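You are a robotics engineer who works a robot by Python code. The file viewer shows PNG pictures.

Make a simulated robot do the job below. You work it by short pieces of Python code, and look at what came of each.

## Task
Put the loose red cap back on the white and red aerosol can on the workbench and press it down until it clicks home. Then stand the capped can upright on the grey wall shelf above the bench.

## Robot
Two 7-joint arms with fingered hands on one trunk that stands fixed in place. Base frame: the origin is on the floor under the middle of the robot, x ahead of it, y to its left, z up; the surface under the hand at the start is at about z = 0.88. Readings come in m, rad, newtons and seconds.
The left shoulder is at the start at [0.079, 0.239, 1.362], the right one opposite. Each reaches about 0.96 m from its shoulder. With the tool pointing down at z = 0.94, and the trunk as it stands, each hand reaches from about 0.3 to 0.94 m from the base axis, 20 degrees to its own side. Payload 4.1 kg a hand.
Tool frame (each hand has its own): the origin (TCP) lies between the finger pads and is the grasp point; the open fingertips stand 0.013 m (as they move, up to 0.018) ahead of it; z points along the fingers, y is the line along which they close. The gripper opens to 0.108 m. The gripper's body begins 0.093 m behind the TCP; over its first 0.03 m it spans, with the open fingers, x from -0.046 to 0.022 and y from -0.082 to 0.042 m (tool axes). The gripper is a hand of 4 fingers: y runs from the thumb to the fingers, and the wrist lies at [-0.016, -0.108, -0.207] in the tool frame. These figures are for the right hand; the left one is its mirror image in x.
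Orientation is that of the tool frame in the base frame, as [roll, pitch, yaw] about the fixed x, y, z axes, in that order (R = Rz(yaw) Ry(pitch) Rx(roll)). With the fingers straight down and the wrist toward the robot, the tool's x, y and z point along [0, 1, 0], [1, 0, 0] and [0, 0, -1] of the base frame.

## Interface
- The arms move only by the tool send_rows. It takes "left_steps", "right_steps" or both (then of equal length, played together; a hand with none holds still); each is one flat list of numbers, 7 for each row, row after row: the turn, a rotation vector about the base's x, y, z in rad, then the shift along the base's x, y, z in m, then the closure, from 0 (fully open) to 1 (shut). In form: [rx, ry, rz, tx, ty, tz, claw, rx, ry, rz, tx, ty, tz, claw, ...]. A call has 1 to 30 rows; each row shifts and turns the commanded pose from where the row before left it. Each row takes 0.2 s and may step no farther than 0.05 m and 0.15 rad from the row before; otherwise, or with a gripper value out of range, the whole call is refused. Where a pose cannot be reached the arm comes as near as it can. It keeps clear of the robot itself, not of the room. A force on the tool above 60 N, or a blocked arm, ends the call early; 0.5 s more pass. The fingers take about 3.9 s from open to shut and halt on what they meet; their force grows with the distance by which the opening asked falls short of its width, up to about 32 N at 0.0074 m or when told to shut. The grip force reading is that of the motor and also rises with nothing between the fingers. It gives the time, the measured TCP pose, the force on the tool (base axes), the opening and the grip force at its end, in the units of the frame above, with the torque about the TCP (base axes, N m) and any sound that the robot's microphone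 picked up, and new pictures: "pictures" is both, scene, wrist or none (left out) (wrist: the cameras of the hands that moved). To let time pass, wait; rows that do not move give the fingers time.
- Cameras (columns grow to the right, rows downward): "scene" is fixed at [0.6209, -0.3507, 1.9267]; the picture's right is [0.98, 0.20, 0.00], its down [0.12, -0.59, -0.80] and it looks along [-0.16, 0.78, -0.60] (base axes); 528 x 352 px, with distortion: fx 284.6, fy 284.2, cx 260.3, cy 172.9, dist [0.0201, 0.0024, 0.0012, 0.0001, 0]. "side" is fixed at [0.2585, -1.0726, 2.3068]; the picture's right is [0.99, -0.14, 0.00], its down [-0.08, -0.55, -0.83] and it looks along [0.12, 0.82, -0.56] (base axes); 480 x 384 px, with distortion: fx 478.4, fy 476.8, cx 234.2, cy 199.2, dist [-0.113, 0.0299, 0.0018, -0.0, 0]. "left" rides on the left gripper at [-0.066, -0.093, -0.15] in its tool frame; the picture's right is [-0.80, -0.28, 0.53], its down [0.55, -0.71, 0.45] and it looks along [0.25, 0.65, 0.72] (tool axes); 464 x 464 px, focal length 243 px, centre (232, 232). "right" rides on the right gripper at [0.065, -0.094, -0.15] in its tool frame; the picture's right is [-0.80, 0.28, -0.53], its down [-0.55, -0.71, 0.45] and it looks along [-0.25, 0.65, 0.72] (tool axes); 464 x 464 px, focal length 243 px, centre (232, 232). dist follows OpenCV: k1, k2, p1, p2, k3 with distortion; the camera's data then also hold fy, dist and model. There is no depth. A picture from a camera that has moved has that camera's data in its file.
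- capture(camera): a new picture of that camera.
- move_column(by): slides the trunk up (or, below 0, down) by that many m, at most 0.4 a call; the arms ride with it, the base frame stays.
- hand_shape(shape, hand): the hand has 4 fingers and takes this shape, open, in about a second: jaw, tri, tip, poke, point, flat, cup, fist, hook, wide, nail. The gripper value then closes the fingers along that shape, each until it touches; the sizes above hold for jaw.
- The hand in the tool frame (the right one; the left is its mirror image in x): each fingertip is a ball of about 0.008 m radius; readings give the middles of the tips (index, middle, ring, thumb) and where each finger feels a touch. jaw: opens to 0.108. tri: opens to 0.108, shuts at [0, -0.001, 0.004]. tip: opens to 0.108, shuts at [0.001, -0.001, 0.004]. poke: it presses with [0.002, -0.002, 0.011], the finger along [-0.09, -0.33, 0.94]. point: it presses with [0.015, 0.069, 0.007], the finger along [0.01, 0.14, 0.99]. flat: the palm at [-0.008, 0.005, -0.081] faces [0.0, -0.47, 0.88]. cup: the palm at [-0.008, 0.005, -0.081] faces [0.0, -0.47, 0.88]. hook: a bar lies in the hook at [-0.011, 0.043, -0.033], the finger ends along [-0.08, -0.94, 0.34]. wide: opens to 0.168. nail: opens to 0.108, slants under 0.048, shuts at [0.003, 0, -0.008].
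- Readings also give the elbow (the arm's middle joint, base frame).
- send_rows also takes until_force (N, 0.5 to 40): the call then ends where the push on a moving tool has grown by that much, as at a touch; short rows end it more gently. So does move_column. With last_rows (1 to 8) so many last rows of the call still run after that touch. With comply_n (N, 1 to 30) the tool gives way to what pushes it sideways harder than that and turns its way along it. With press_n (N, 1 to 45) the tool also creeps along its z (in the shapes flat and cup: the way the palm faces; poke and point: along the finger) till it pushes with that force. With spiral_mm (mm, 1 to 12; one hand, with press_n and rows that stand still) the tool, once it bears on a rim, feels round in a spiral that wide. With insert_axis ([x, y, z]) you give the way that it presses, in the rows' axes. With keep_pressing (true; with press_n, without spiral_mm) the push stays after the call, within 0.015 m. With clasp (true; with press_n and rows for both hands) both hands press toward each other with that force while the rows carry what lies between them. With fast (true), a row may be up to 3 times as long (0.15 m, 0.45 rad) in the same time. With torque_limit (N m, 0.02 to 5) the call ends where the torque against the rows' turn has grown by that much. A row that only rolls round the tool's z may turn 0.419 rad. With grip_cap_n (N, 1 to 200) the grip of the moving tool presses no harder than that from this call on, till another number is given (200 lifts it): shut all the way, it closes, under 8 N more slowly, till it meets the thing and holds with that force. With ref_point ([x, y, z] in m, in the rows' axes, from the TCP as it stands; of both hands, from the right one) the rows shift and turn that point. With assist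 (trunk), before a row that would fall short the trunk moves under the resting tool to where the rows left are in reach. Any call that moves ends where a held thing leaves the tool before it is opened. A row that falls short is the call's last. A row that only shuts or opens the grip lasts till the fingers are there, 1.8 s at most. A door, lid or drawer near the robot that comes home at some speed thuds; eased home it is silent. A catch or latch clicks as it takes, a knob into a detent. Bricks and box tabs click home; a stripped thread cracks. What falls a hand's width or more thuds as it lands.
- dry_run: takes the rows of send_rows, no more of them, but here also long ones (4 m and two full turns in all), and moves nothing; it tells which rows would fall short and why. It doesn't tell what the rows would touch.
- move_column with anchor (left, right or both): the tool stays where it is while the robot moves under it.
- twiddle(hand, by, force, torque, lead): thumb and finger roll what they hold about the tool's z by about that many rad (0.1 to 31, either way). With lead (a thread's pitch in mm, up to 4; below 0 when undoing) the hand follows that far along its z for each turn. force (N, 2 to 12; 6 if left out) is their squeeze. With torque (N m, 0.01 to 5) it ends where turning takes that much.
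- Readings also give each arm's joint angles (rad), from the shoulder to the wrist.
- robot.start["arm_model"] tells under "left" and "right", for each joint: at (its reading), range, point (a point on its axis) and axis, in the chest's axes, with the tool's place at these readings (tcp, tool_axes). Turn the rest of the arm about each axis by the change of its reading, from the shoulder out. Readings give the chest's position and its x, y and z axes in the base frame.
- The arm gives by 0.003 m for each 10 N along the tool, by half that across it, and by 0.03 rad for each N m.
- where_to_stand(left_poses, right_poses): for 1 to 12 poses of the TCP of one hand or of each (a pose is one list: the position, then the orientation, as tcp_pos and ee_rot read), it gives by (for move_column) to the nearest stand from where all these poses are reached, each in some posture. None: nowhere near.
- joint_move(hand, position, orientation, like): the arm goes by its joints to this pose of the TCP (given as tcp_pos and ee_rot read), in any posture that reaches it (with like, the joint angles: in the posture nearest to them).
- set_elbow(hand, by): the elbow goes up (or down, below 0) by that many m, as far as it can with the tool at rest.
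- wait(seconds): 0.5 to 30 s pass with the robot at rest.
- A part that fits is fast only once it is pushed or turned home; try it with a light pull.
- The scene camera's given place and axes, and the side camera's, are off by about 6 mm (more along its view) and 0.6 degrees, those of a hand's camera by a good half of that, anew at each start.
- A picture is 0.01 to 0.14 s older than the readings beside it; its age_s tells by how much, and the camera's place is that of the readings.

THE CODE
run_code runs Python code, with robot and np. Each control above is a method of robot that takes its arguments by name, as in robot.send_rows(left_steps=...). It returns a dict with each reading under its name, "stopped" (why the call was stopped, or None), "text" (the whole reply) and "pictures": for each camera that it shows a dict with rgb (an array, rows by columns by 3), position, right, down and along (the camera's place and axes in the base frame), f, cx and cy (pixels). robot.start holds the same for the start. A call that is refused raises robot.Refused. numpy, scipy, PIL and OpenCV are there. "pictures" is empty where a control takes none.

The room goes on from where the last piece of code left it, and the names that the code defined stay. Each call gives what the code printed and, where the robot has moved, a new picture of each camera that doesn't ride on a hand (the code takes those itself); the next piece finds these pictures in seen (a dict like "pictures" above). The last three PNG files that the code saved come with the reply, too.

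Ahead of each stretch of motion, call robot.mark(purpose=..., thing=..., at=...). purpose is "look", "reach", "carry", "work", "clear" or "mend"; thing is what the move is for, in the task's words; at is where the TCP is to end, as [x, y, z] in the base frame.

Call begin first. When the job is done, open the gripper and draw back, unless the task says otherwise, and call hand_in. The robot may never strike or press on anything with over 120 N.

Request:
begin()

```text
The code runs in /workdir/runs/start0.
time: 0.0
left_tcp_pos: [0.362, 0.4121, 1.6768]
left_ee_rot: [3.142, 0.0, 1.57]
left_wrist_force: [0.0, -0.7, -0.3]
left_moment: [-0.01, 0.02, -0.05]
left_grip_width: 0.1076
left_grasp_force: 0.1
left_shape: jaw
left_fingertips: [[-0.0086, 0.0612, 0.0032], [0.0093, 0.0606, 0.0036], [0.0276, 0.0619, -0.0002], [0.0071, -0.0614, 0.0017]]
left_joint angles: [0.442, 2.379, 0.471, 1.607, 2.311, -1.674, 0.475]
left_elbow: [0.02, 0.4954, 1.64]
right_tcp_pos: [0.4831, 0.0713, 1.6558]
right_ee_rot: [-3.14, 0.0, 1.571]
right_wrist_force: [-0.2, -1.0, -0.3]
right_moment: [0.04, -0.04, 0.01]
right_grip_width: 0.1081
right_grasp_force: 0.1
right_shape: jaw
right_fingertips: [[0.0087, 0.0613, 0.0035], [-0.0105, 0.0621, 0.004], [-0.0276, 0.062, -0.0005], [-0.0072, -0.0616, 0.003]]
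right_joint angles: [2.365, 0.63, -1.04, 1.489, 1.745, -1.92, 1.442]
right_elbow: [0.3325, -0.2399, 1.6894]
trunk travel left (down, up): [-0.867, 0.073]
chest position: [0.0035, 0.0024, 1.3609]
chest axes: [[1.0, 0.0004, -0.0024], [-0.0004, 1.0, -0.0017], [0.0024, 0.0017, 1.0]]
at 0 s; pictures: scene, side
```

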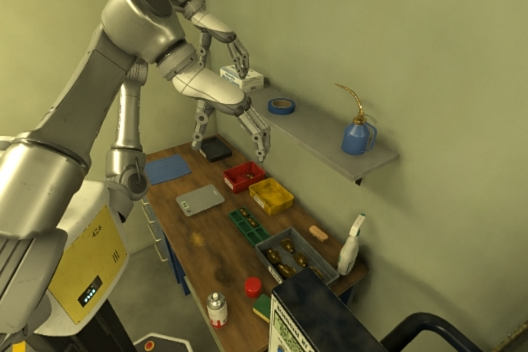

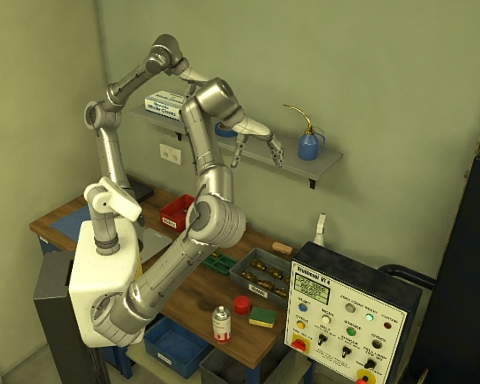

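```python
import numpy as np, cv2
from PIL import Image
print(robot.start.keys())
for k,v in robot.start.items():
    if k not in('pictures','text'): print(k,v)
P={}
for c in ['scene','side','left','right']:
    r=robot.capture(camera=c)
    P[c]=r['pictures'][c]
    print(c,{k:v for k,v in P[c].items() if k!='rgb'})
def up(img,s=2,name='a.png',box=None):
    im=Image.fromarray(img.astype(np.uint8))
    if box: im=im.crop(box)
    im=im.resize((int(im.width*s),int(im.height*s)),Image.BICUBIC); im.save(name)
up(P['scene']['rgb'],3,'scene.png');up(P['side']['rgb'],3,'side.png')
up(np.hstack([P['left']['rgb'],P['right']['rgb']]),2,'lr.png')
```

```text
dict_keys(['stopped', 'text', 'time', 'left_tcp_pos', 'left_ee_rot', 'left_wrist_force', 'left_moment', 'left_grip_width', 'left_grasp_force', 'left_shape', 'left_fingertips', 'left_joint angles', 'left_elbow', 'right_tcp_pos', 'right_ee_rot', 'right_wrist_force', 'right_moment', 'right_grip_width', 'right_grasp_force', 'right_shape', 'right_fingertips', 'right_joint angles', 'right_elbow', 'trunk travel left (down, up)', 'chest position', 'chest axes', 'pictures', 'arm_model'])
stopped None
time 0.0
left_tcp_pos [0.362, 0.4121, 1.6768]
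left_ee_rot [3.142, 0.0, 1.57]
left_wrist_force [0.0, -0.7, -0.3]
left_moment [-0.01, 0.02, -0.05]
left_grip_width 0.1076
left_grasp_force 0.1
left_shape jaw
left_fingertips [[-0.0086, 0.0612, 0.0032], [0.0093, 0.0606, 0.0036], [0.0276, 0.0619, -0.0002], [0.0071, -0.0614, 0.0017]]
left_joint angles [0.442, 2.379, 0.471, 1.607, 2.311, -1.674, 0.475]
left_elbow [0.02, 0.4954, 1.64]
right_tcp_pos [0.4831, 0.0713, 1.6558]
right_ee_rot [-3.14, 0.0, 1.571]
right_wrist_force [-0.2, -1.0, -0.3]
right_moment [0.04, -0.04, 0.01]
right_grip_width 0.1081
right_grasp_force 0.1
right_shape jaw
right_fingertips [[0.0087, 0.0613, 0.0035], [-0.0105, 0.0621, 0.004], [-0.0276, 0.062, -0.0005], [-0.0072, -0.0616, 0.003]]
right_joint angles [2.365, 0.63, -1.04, 1.489, 1.745, -1.92, 1.442]
right_elbow [0.3325, -0.2399, 1.6894]
trunk travel left (down, up) [-0.867, 0.073]
chest position [0.0035, 0.0024, 1.3609]
chest axes [[1.0, 0.0004, -0.0024], [-0.0004, 1.0, -0.0017], [0.0024, 0.0017, 1.0]]
arm_model {'left': {'at': [0.44122, 2.37941, 0.47176, 1.60762, 2.31047, -1.67447, 0.47543], 'range': [[-1.15192, 2.96706], [-0.40143, 2.56563], [-2.56563, 2.56563], [0.03491, 2.51327], [-2.86234, 2.86234], [-2.00713, 2.00713], [-3.00197, 3.00197]], 'point': [[0.0668, 0.1633, 0.0007], [0.0761, 0.2363, 0.0029], [0.052, 0.317, 0.0809], [0.0159, 0.4919, 0.2833], [0.0778, 0.4653, 0.3705], [0.2456, 0.4207, 0.527], [0.2789, 0.4209, 0.4833]], 'axis': [[0.0007, -0.9548, -0.2972], [0.9033, -0.1269, 0.4099], [0.2095, -0.7031, -0.6795], [0.744, 0.5656, -0.3558], [-0.6418, 0.4566, -0.6162], [-0.3641, -0.8885, -0.2792], [-0.6049, -0.0023, 0.7963]], 'slides': [False, False, False, False, False, False, False], 'tcp': [0.3546, 0.4051, 0.3205], 'tool_axes': [[-0.0005, 1.0, 0.0025], [1.0, 0.0004, 0.0039], [0.0039, 0.0025,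 -1.0]]}, 'right': {'at': [2.3644, 0.62971, -1.03987, 1.48877, 1.74515, -1.92073, 1.44217], 'range': [[-1.15192, 2.96706], [-0.40143, 2.56563], [-2.56563, 2.56563], [0.03491, 2.51327], [-2.86234, 2.86234], [-2.00713, 2.00713], [-3.00197, 3.00197]], 'point': [[0.0668, -0.168, 0.0002], [0.082, -0.2307, 0.0357], [0.158, -0.2435, 0.1208], [0.3301, -0.2436, 0.3287], [0.3396, -0.1512, 0.3881], [0.3662, 0.0491, 0.5056], [0.3994, 0.0493, 0.4618]], 'axis': [[-0.0007, -0.9559, 0.2939], [0.7144, -0.2061, -0.6687], [0.6618, -0.1113, 0.7414], [-0.7311, -0.3145, 0.6054], [-0.111, 0.9304, 0.3492], [0.7898, -0.1307, 0.5993], [0.6047, 0.0027, -0.7964]], 'slides': [False, False, False, False, False, False, False], 'tcp': [0.4752, 0.0661, 0.2991], 'tool_axes': [[0.0003, 1.0, 0.0036], [1.0, -0.0003, 0.0037], [0.0037, 0.0036, -1.0]]}}
scene {'position': array([ 0.6209, -0.3507,  1.9267]), 'right': array([0.9797, 0.2004, 0.    ]), 'down': array([ 0.1208, -0.5905, -0.798 ]), 'along': array([-0.16  ,  0.7818, -0.6027]), 'f': 284.6, 'cx': 260.3, 'cy': 172.9, 'fy': 284.2, 'dist': array([0.0201, 0.0024, 0.0012, 0.0001, 0.    ]), 'model': 'radial', 'age_s': 0.039}
side {'position': array([ 0.2585, -1.0726,  2.3068]), 'right': array([ 0.9895, -0.1442,  0.    ]), 'down': array([-0.0801, -0.5498, -0.8315]), 'along': array([ 0.1199,  0.8228, -0.5556]), 'f': 478.4, 'cx': 234.2, 'cy': 199.2, 'fy': 476.8, 'dist': array([-0.113 ,  0.0299,  0.0018, -0.    ,  0.    ]), 'model': 'radial', 'age_s': 0.027}
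left {'position': array([0.2684, 0.3452, 1.8259]), 'right': array([-0.2835, -0.7974, -0.5328]), 'down': array([-0.7062,  0.5494, -0.4465]), 'along': array([ 0.6488,  0.2496, -0.7189]), 'f': 243.3, 'cx': 232.0, 'cy': 232.0, 'age_s': 0.034}
right {'position': array([0.3903, 0.1369, 1.8066]), 'right': array([ 0.2857, -0.797 ,  0.5321]), 'down': array([-0.705 , -0.5509, -0.4466]), 'along': array([ 0.6492, -0.2476, -0.7193]), 'f': 243.3, 'cx': 232.0, 'cy': 232.0, 'age_s': 0.031}
at 0 s; pictures: scene.png, side.png, lr.png
```

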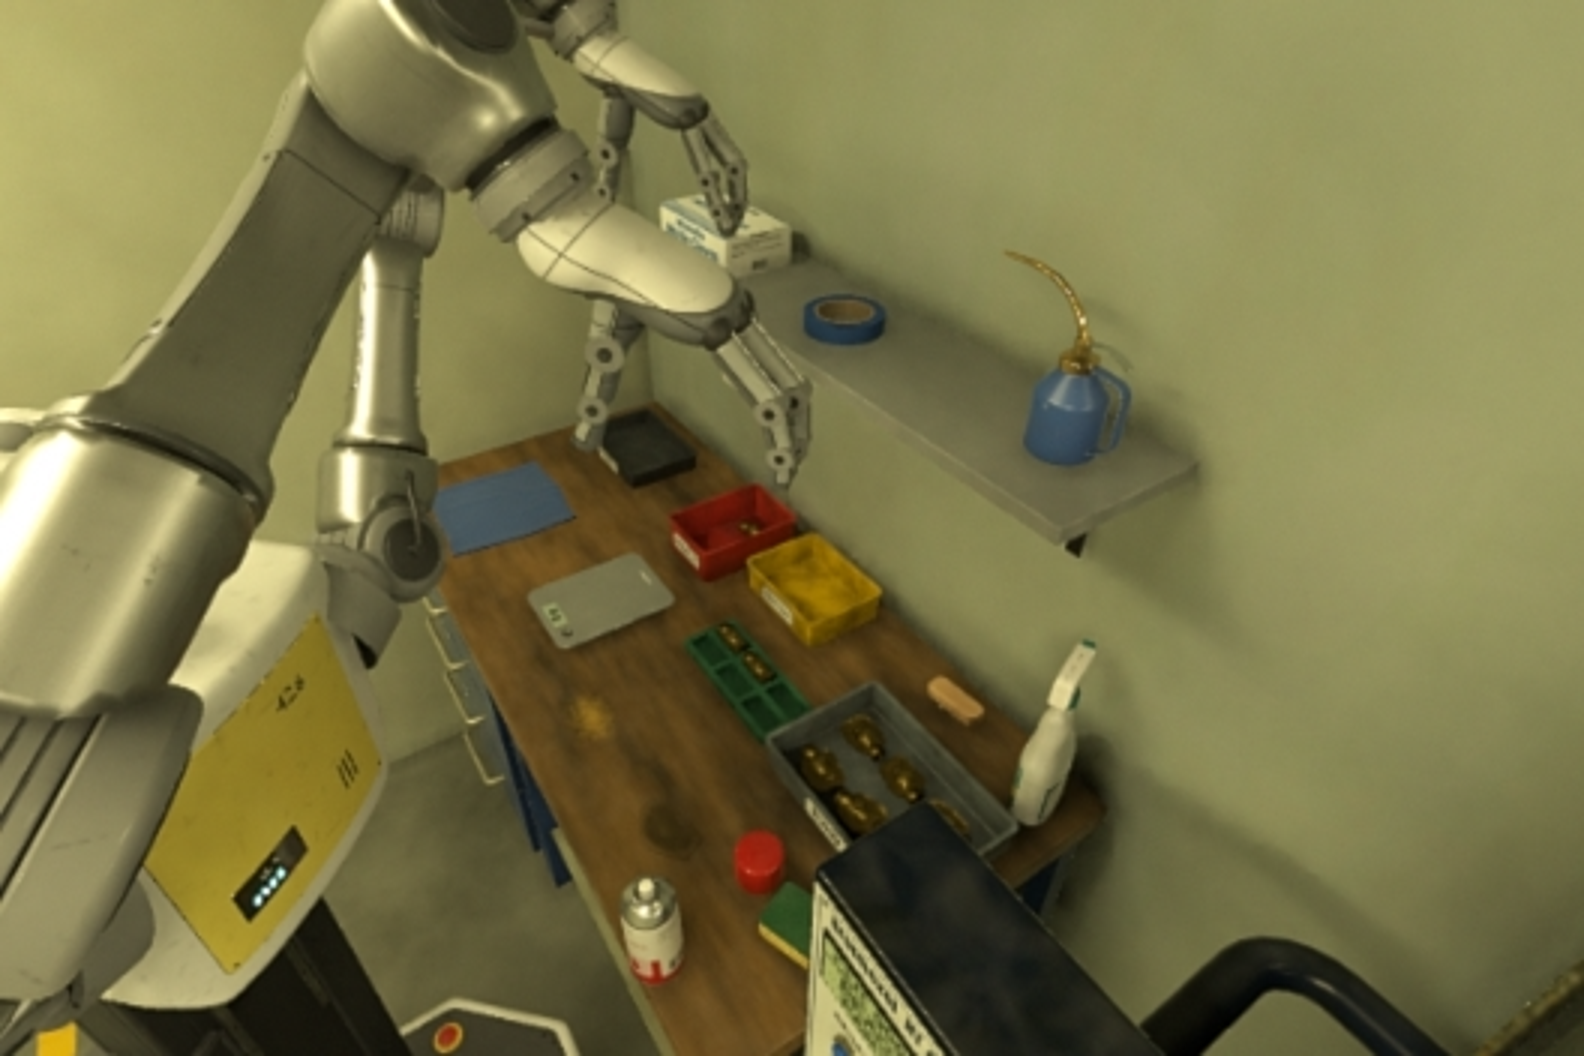

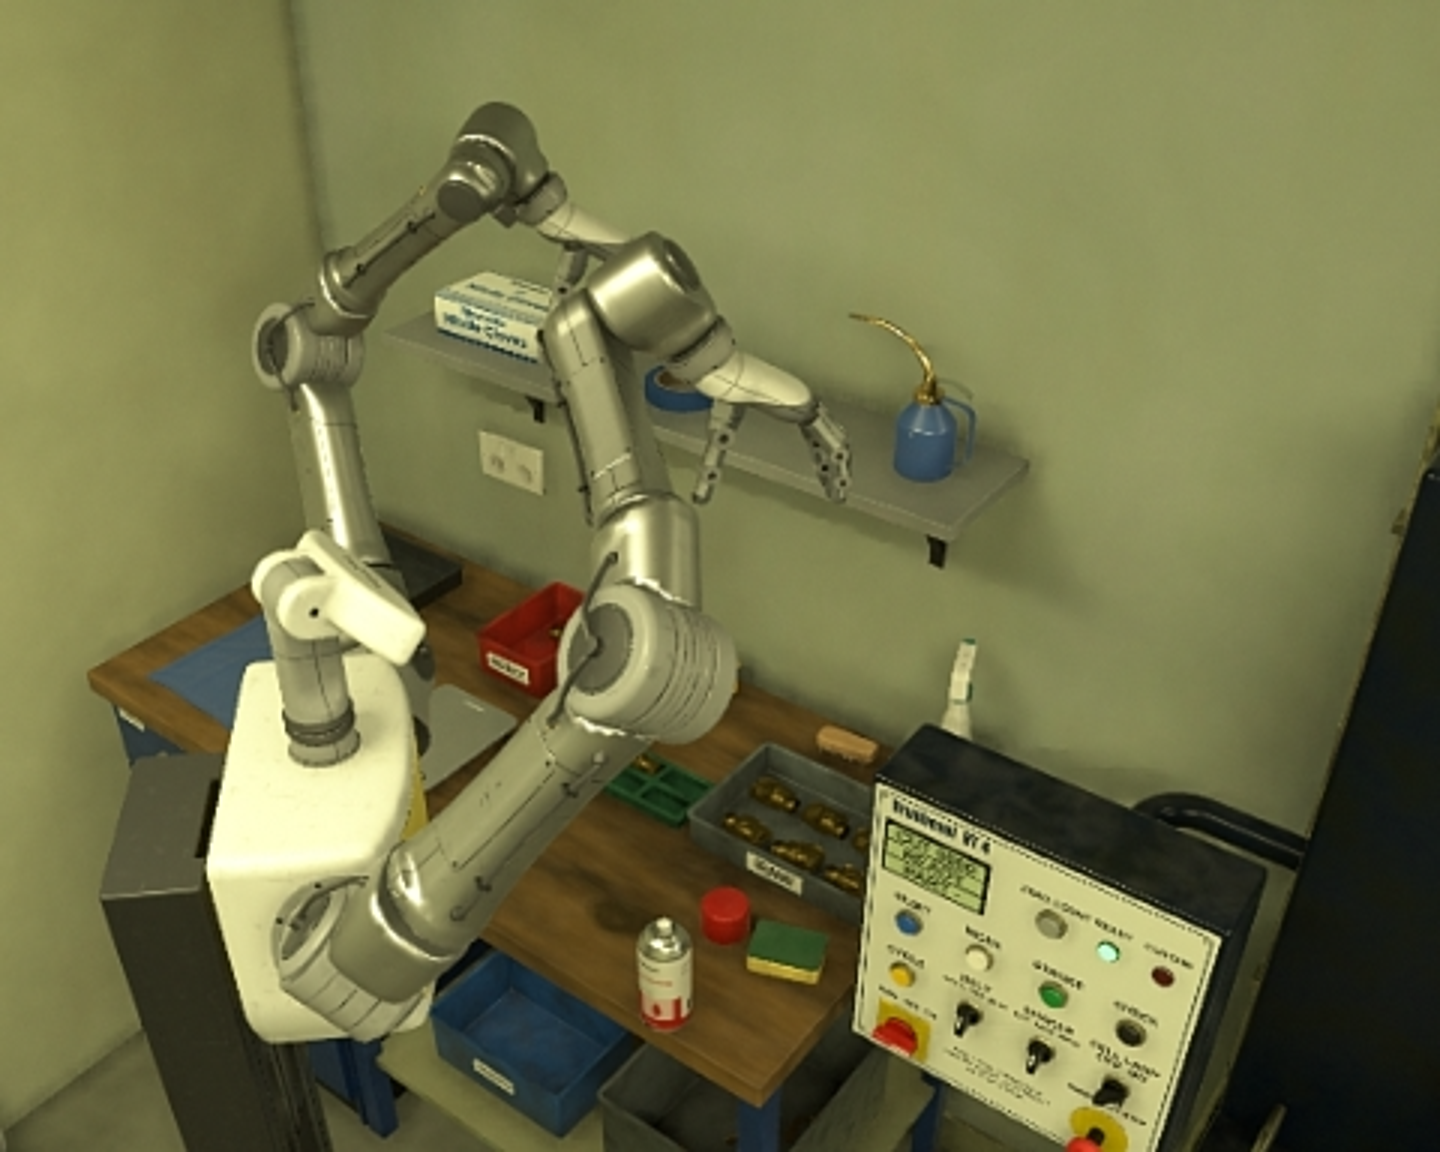

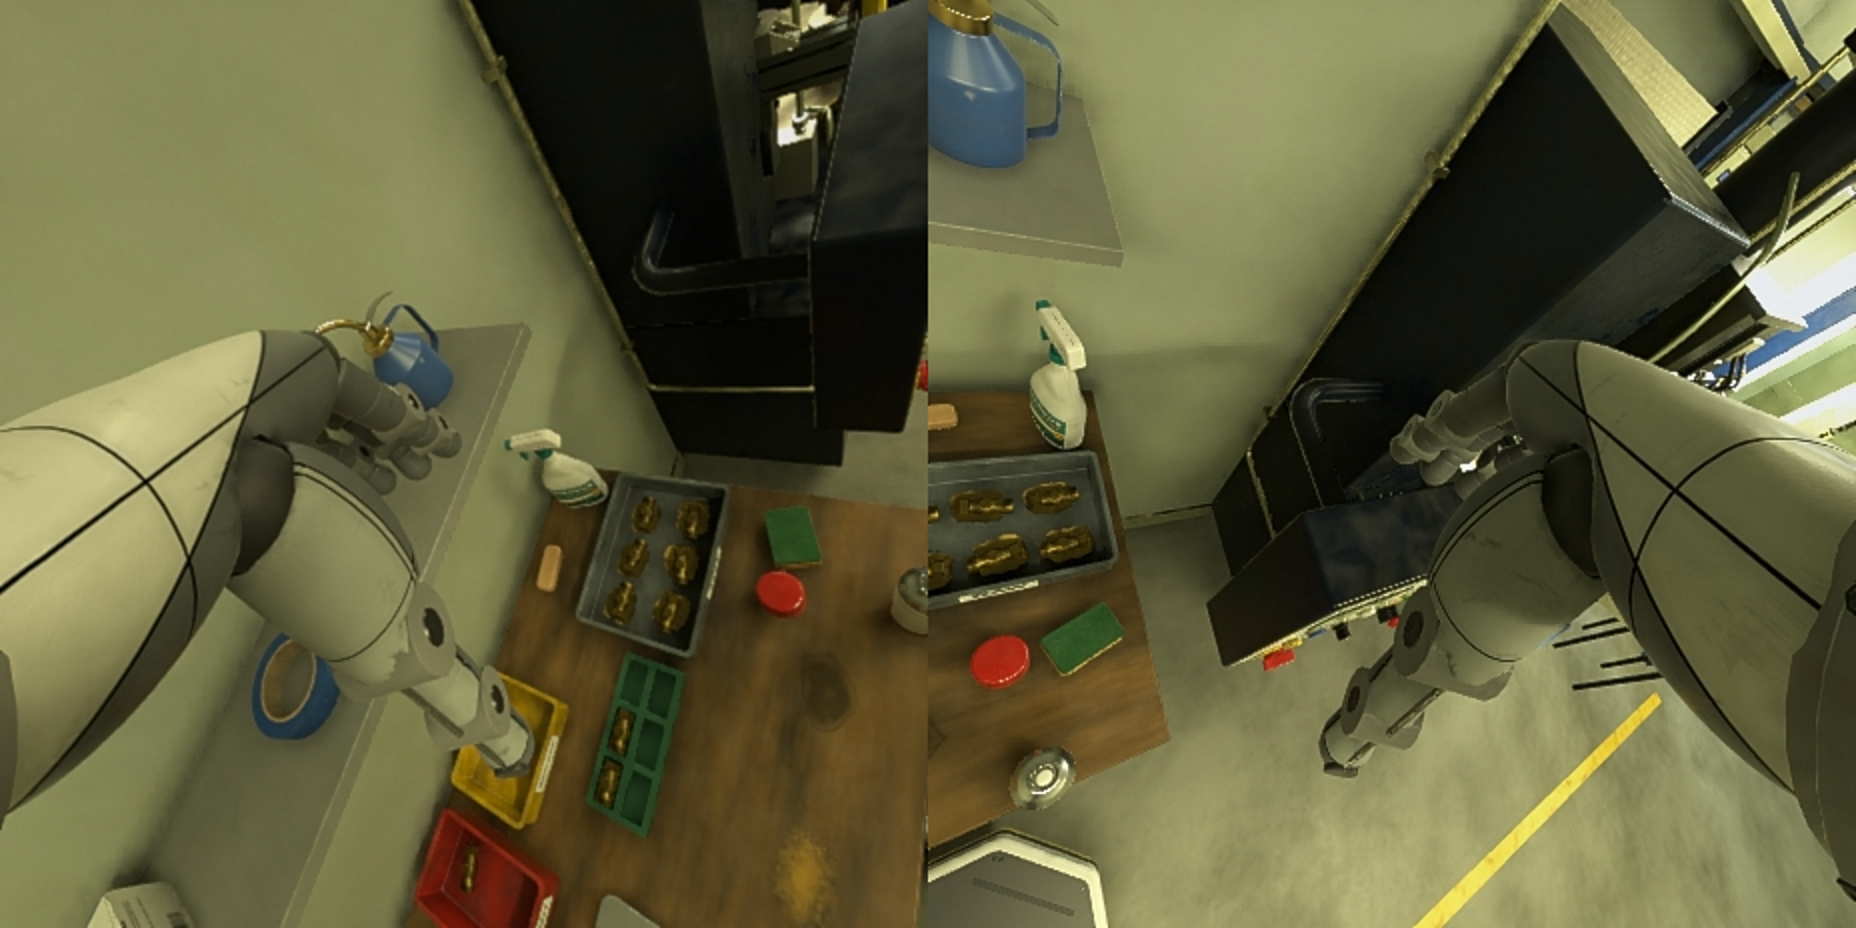

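```python
from scipy.spatial.transform import Rotation as Rot
from scipy.optimize import least_squares
from PIL import ImageDraw
def camK(p):
    return np.array([[p['f'],0,p['cx']],[0,p.get('fy',p['f']),p['cy']],[0,0,1.]]), np.array(p.get('dist',np.zeros(5)),float)
def ray(p,u,v):
    K,d=camK(p)
    x=cv2.undistortPoints(np.array([[[u,v]]],float),K,d)[0,0]
    r=x[0]*np.array(p['right'])+x[1]*np.array(p['down'])+np.array(p['along'])
    return np.array(p['position']),r/np.linalg.norm(r)
def proj(p,X):
    X=np.atleast_2d(np.array(X,float))-p['position']
    Xc=np.stack([X@p['right'],X@p['down'],X@p['along']],1)
    K,d=camK(p)
    return cv2.projectPoints(Xc,np.zeros(3),np.zeros(3),K,d)[0][:,0]
def tri(obs):
    A=np.zeros((3,3));b=np.zeros(3)
    rs=[ray(*o) for o in obs]
    for o,r in rs:
        M=np.eye(3)-np.outer(r,r);A+=M;b+=M@o
    X=np.linalg.solve(A,b)
    return X.round(4),[round(float(np.linalg.norm(np.cross(X-o,r))),4) for o,r in rs]
def onz(p,u,v,z):
    o,r=ray(p,u,v);return (o+r*(z-o[2])/r[2]).round(4)
def crop(p,cx,cy,h,S=600,pts=None,grid=True):
    img=p['rgb'] if isinstance(p,dict) else p
    x0=int(round(cx-h));y0=int(round(cy-h));s=S/(2*h)
    im=Image.fromarray(img.astype(np.uint8)).crop((x0,y0,x0+2*h,y0+2*h)).resize((S,S),Image.BICUBIC)
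    d=ImageDraw.Draw(im)
    st=10 if h<=50 else (20 if h<=120 else 50)
    if grid:
        for u in range((x0//st+1)*st,x0+2*h,st):
            x=(u-x0+.5)*s;d.line([(x,0),(x,8)],fill='cyan');d.text((x-8,10),str(u),fill='cyan')
        for v in range((y0//st+1)*st,y0+2*h,st):
            y=(v-y0+.5)*s;d.line([(0,y),(8,y)],fill='cyan');d.text((10,y-5),str(v),fill='cyan')
    if pts is not None:
        for u,v in pts:
            x=(u-x0+.5)*s;y=(v-y0+.5)*s;d.ellipse([x-1,y-1,x+1,y+1],fill='cyan')
    return im
def tile(ims,name,n=2):
    w,h=ims[0].size;rows=(len(ims)+n-1)//n
    T=Image.new('RGB',(w*n,h*rows))
    for i,m in enumerate(ims):T.paste(m,((i%n)*w,(i//n)*h))
    T.save(name)
tile([crop(P['scene'],233,303,40,800),crop(P['side'],232,318,40,800),crop(P['left'],420,295,50,800),crop(P['right'],50,360,50,800)],'a.png')
```

```text
at 0 s; pictures: a.png
```

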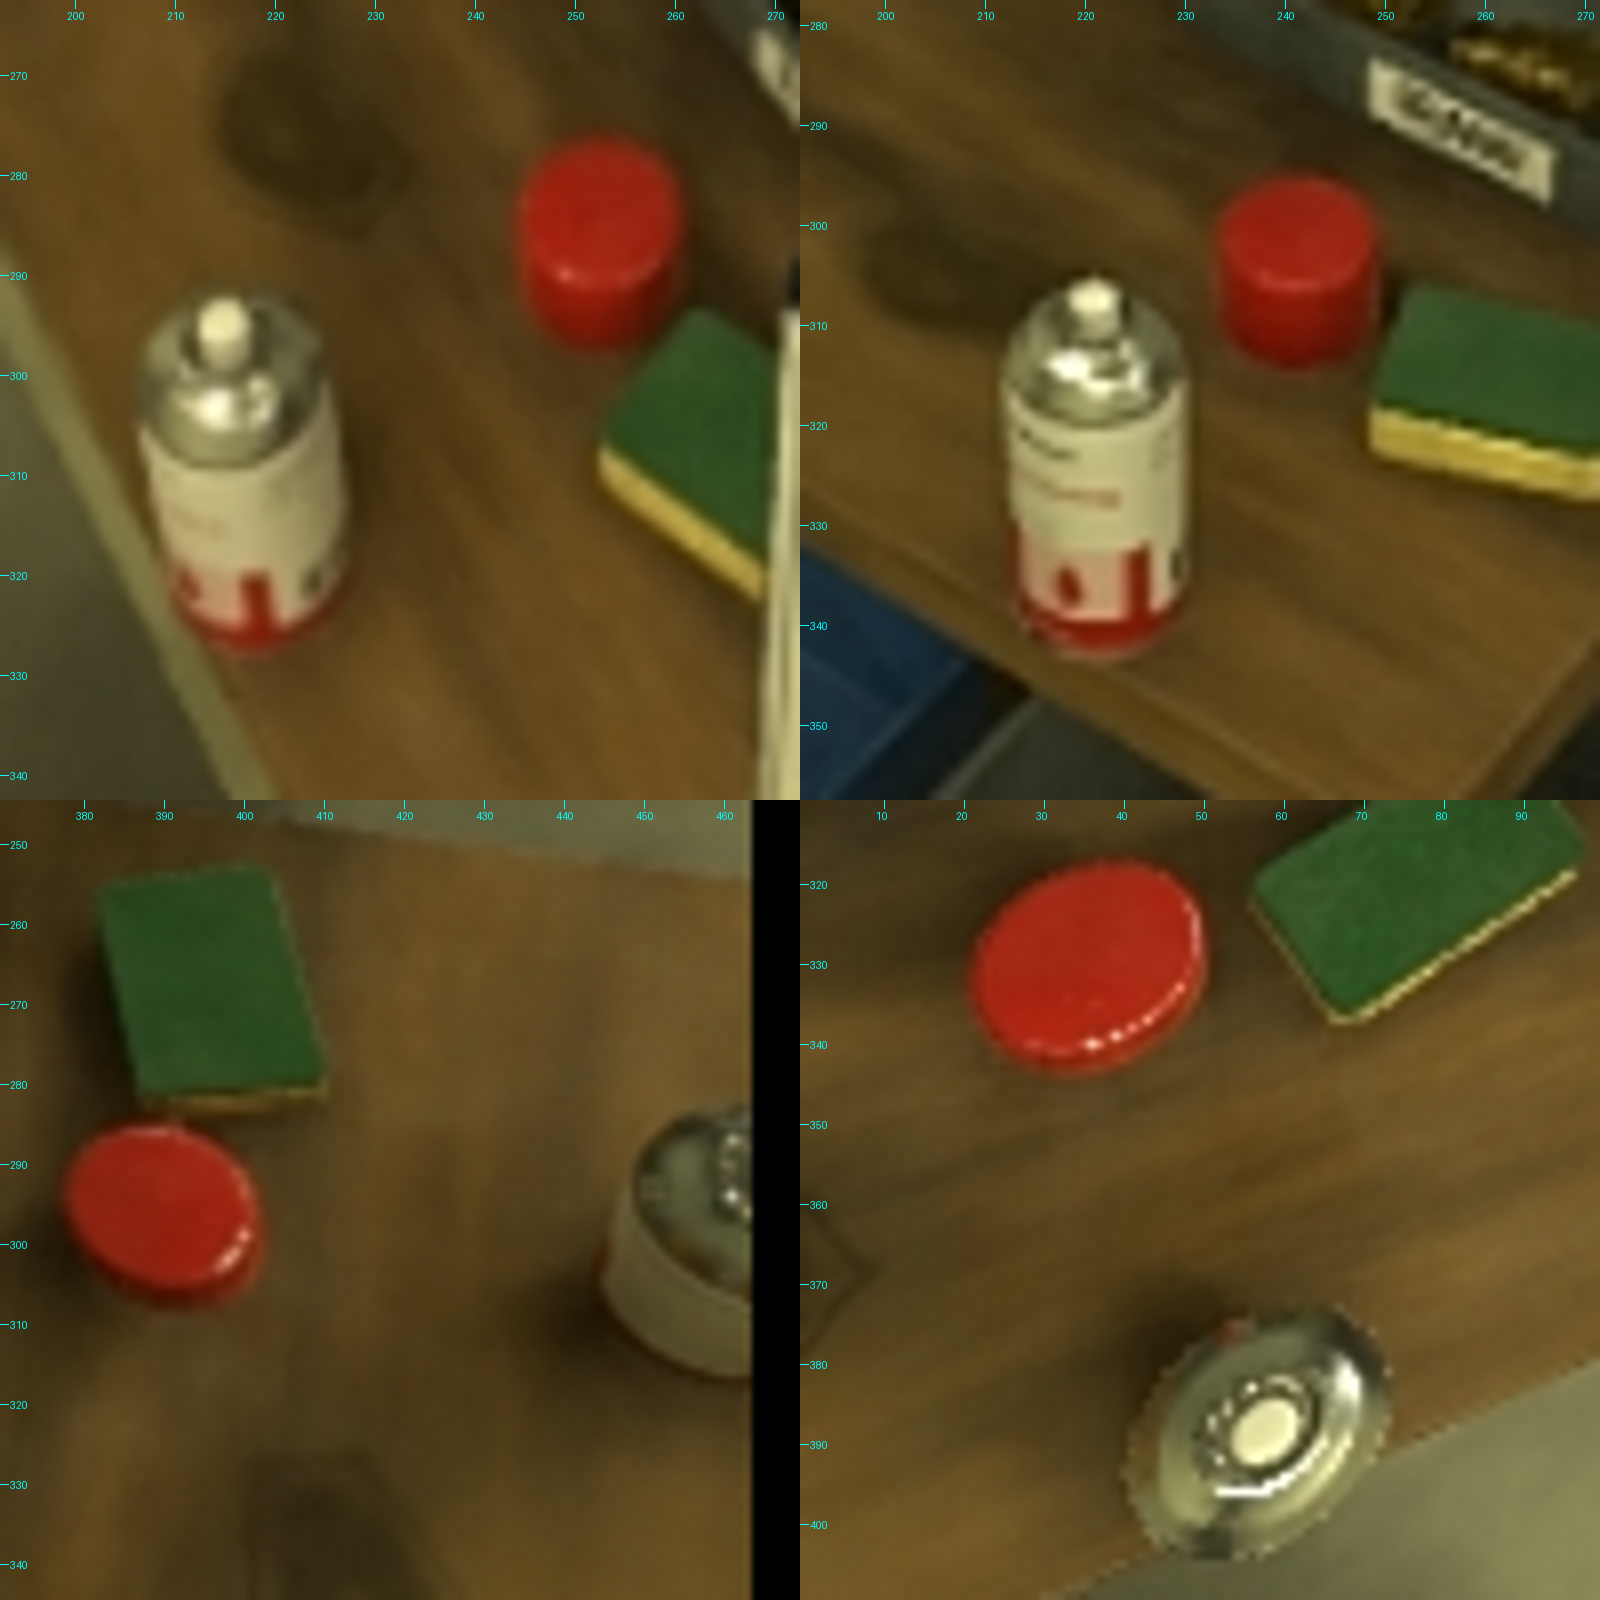

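```python
S,D,L,R_=P['scene'],P['side'],P['left'],P['right']
print('cap top',tri([(S,252.5,283.6),(D,241.2,300.7),(L,389.3,295.2),(R_,35.3,329)]))
print('nozzle top',tri([(S,214.8,294.7),(D,220.9,307.3),(R_,57.7,388.4)]))
print('can base front', onz(S,218,327.8,.88), onz(D,221,343.3,.88))
print('cap base front', onz(S,252.3,297.5,.88), onz(D,241,314.5,.88))
def q(u,v,s):return ((u+.5)/s-.5,(v+.5)/s-.5)
# shelf front right corner top; back right corner
print('shelf FR',tri([(S,*q(1062,530,3)),(D,*q(953,531,3)),(L,*q(524,324,2)),(R_,*q(1121-928,252,2))]))
print('shelf BR',tri([(S,*q(1197,460,3)),(D,*q(1028,461,3)),(R_,*q(1083-928,100,2))]))
print('tape',tri([(S,*q(845,311,3)),(L,*q(288,682,2))]))
print('oil neck',tri([(S,*q(1078,358,3)),(D,*q(930,392,3)),(L,*q(377,338,2))]))
print('oil tip',tri([(S,*q(1006,253,3)),(D,*q(850,316,3))]))
print('bench corner',tri([(D,*q(765,1090,3)),(R_,*q(1169-928,739,2))]))
print('panel TL front',tri([(S,*q(818,872,3)),(D,*q(876,779,3)),(R_,*q(1334-928,607,2))]))
print('panel TL back',tri([(S,*q(925,801,3)),(D,*q(925,724,3)),(R_,*q(1304-928,513,2))]))
print('panel BL front',tri([(D,*q(853,1030,3)),(R_,*q(1224-928,666,2))]))
print('spray top',tri([(S,*q(1088,645,3)),(D,*q(968,642,3)),(R_,*q(1042-928,303,2))]))
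tile([crop(S,330,130,80,800),crop(D,280,140,80,800),crop(L,180,260,120,800),crop(R_,80,80,80,800)],'a.png')
```

```text
cap top (array([0.4775, 0.2503, 0.9304]), [0.01, 0.0027, 0.0051, 0.0047])
nozzle top (array([0.3812, 0.1168, 1.0457]), [0.0075, 0.003, 0.0055])
can base front [0.3787 0.0877 0.88  ] [0.3783 0.0899 0.88  ]
cap base front [0.4725 0.2204 0.88  ] [0.4742 0.2211 0.88  ]
shelf FR (array([0.7609, 0.3393, 1.4257]), [0.0071, 0.0055, 0.0049, 0.0008])
shelf BR (array([0.9031, 0.4819, 1.4326]), [0.0056, 0.0056, 0.0019])
tape (array([0.4869, 0.7401, 1.4573]), [0.0031, 0.0031])
oil neck (array([0.7626, 0.4833, 1.5387]), [0.0073, 0.0059, 0.0038])
oil tip (array([0.6723, 0.5286, 1.6236]), [0.0021, 0.0021])
bench corner (array([ 0.4851, -0.011 ,  0.8732]), [0.0024, 0.0024])
panel TL front (array([ 0.5847, -0.0174,  1.3616]), [0.0058, 0.0024, 0.0047])
panel TL back (array([0.6547, 0.0541, 1.3665]), [0.0061, 0.0022, 0.005])
panel BL front (array([ 0.5881, -0.0162,  0.9722]), [0.0002, 0.0002])
spray top (array([0.8533, 0.4839, 1.148 ]), [0.0075, 0.0048, 0.0047])
at 0 s; pictures: a.png
```

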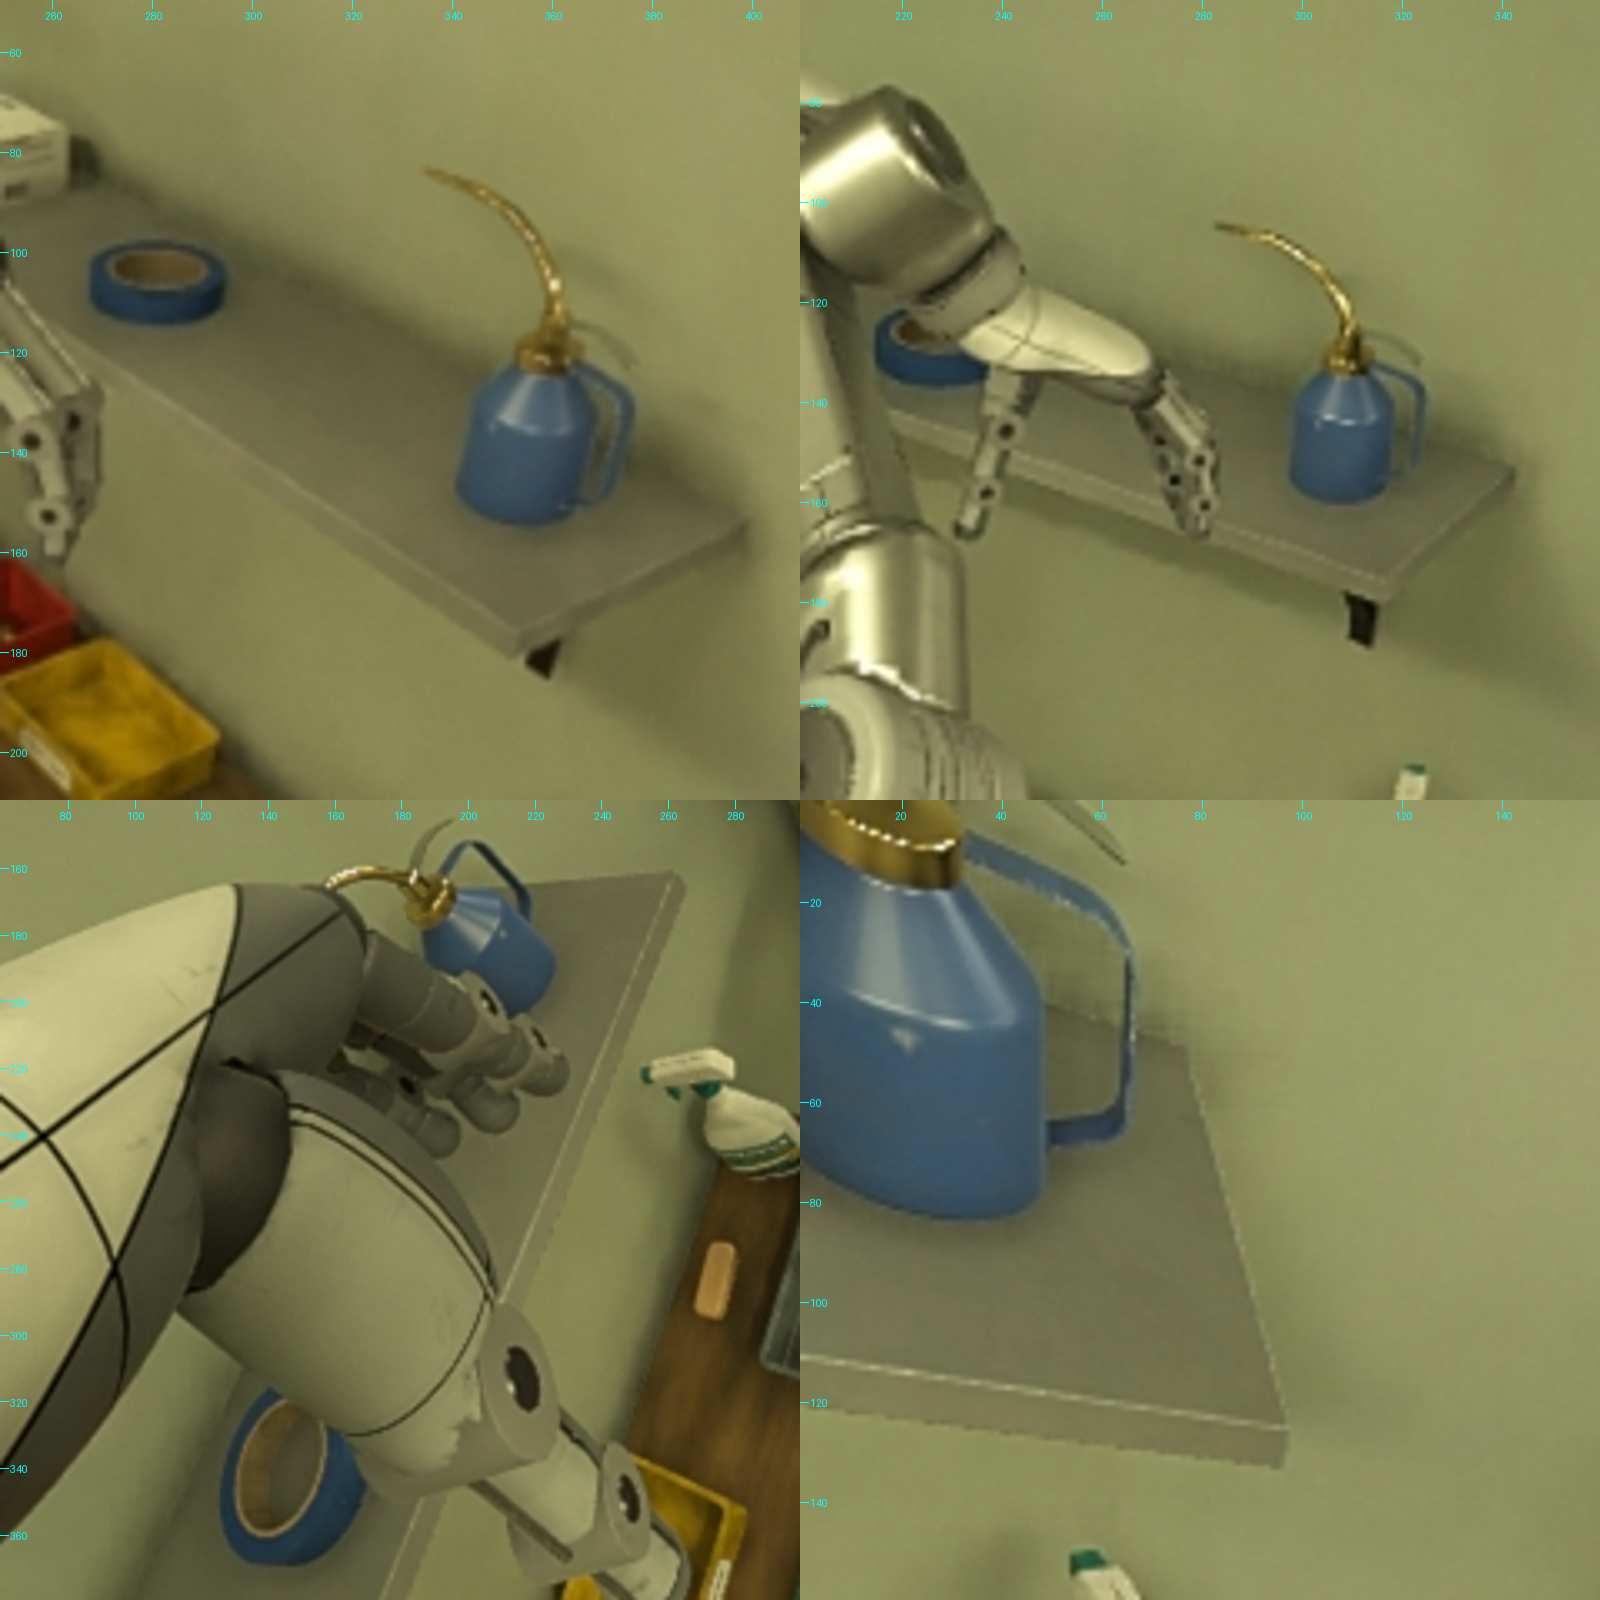

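```python
# average several frames for less grain
def avg(c,n=4):
    ps=[robot.capture(camera=c)['pictures'][c] for i in range(n)]
    p=dict(ps[-1]);p['rgb']=np.mean([x['rgb'] for x in ps],0);p['name']=c;return p
for c in P: P[c]=avg(c)
S,D,L,R_=P['scene'],P['side'],P['left'],P['right']
def pose(r,h):
    return np.array(r[h+'_tcp_pos']),Rot.from_euler('xyz',r[h+'_ee_rot']).as_matrix()
st=robot.start
tips={}
for h in['left','right']:
    p,Rm=pose(st,h);tips[h]=p+np.array(st[h+'_fingertips'])@Rm.T
al=np.vstack([tips['left'],tips['right']])
tile([crop(S,230,110,60,800,proj(S,al)),crop(D,255,145,40,800,proj(D,al)),crop(L,230,300,110,800,proj(L,tips['left'])),crop(R_,234,300,110,800,proj(R_,tips['right']))],'a.png')
print('sponge',[onz(R_,*uv,.91) for uv in[(55.5,320.5),(67,336.5),(97,317),(88,301)]])
print('sponge',[onz(L,*uv,.91) for uv in[(387,281),(410,280),(403.5,253),(382,255)]])
print('edge',[onz(D,*q(*uv,3),.88) for uv in[(765,1090),(90,671),(500,932)]],[onz(S,*q(*uv,3),.88) for uv in[(674,1050),(560,828),(455,620)]])
print('shelf edge',[onz(D,*q(*uv,3),1.43) for uv in[(953,531),(385,333)]],[onz(L,*q(*uv,2),1.43) for uv in[(524,324),(282,925)]])
print('bin',[onz(L,*q(*uv,2),.95) for uv in[(692,657),(732,485),(577,617)]])
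```

```text
sponge [array([0.5215, 0.229 , 0.91  ]), array([0.4979, 0.1766, 0.91  ]), array([0.5775, 0.1386, 0.91  ]), array([0.6067, 0.1893, 0.91  ])]
sponge [array([0.5284, 0.2273, 0.91  ]), array([0.4996, 0.1727, 0.91  ]), array([0.5821, 0.1309, 0.91  ]), array([0.6107, 0.1854, 0.91  ])]
edge [array([ 0.4864, -0.016 ,  0.88  ]), array([-0.4954,  0.9725,  0.88  ]), array([0.1818, 0.285 , 0.88  ])] [array([0.4216, 0.0256, 0.88  ]), array([0.1856, 0.2583, 0.88  ]), array([-0.1605,  0.606 ,  0.88  ])]
shelf edge [array([0.7619, 0.3269, 1.43  ]), array([0.0676, 1.0308, 1.43  ])] [array([0.7628, 0.3412, 1.43  ]), array([0.3049, 0.7945, 1.43  ])]
bin [array([0.4497, 0.4172, 0.95  ]), array([0.6621, 0.2044, 0.95  ]), array([0.5912, 0.557 , 0.95  ])]
at 0 s; pictures: a.png
```

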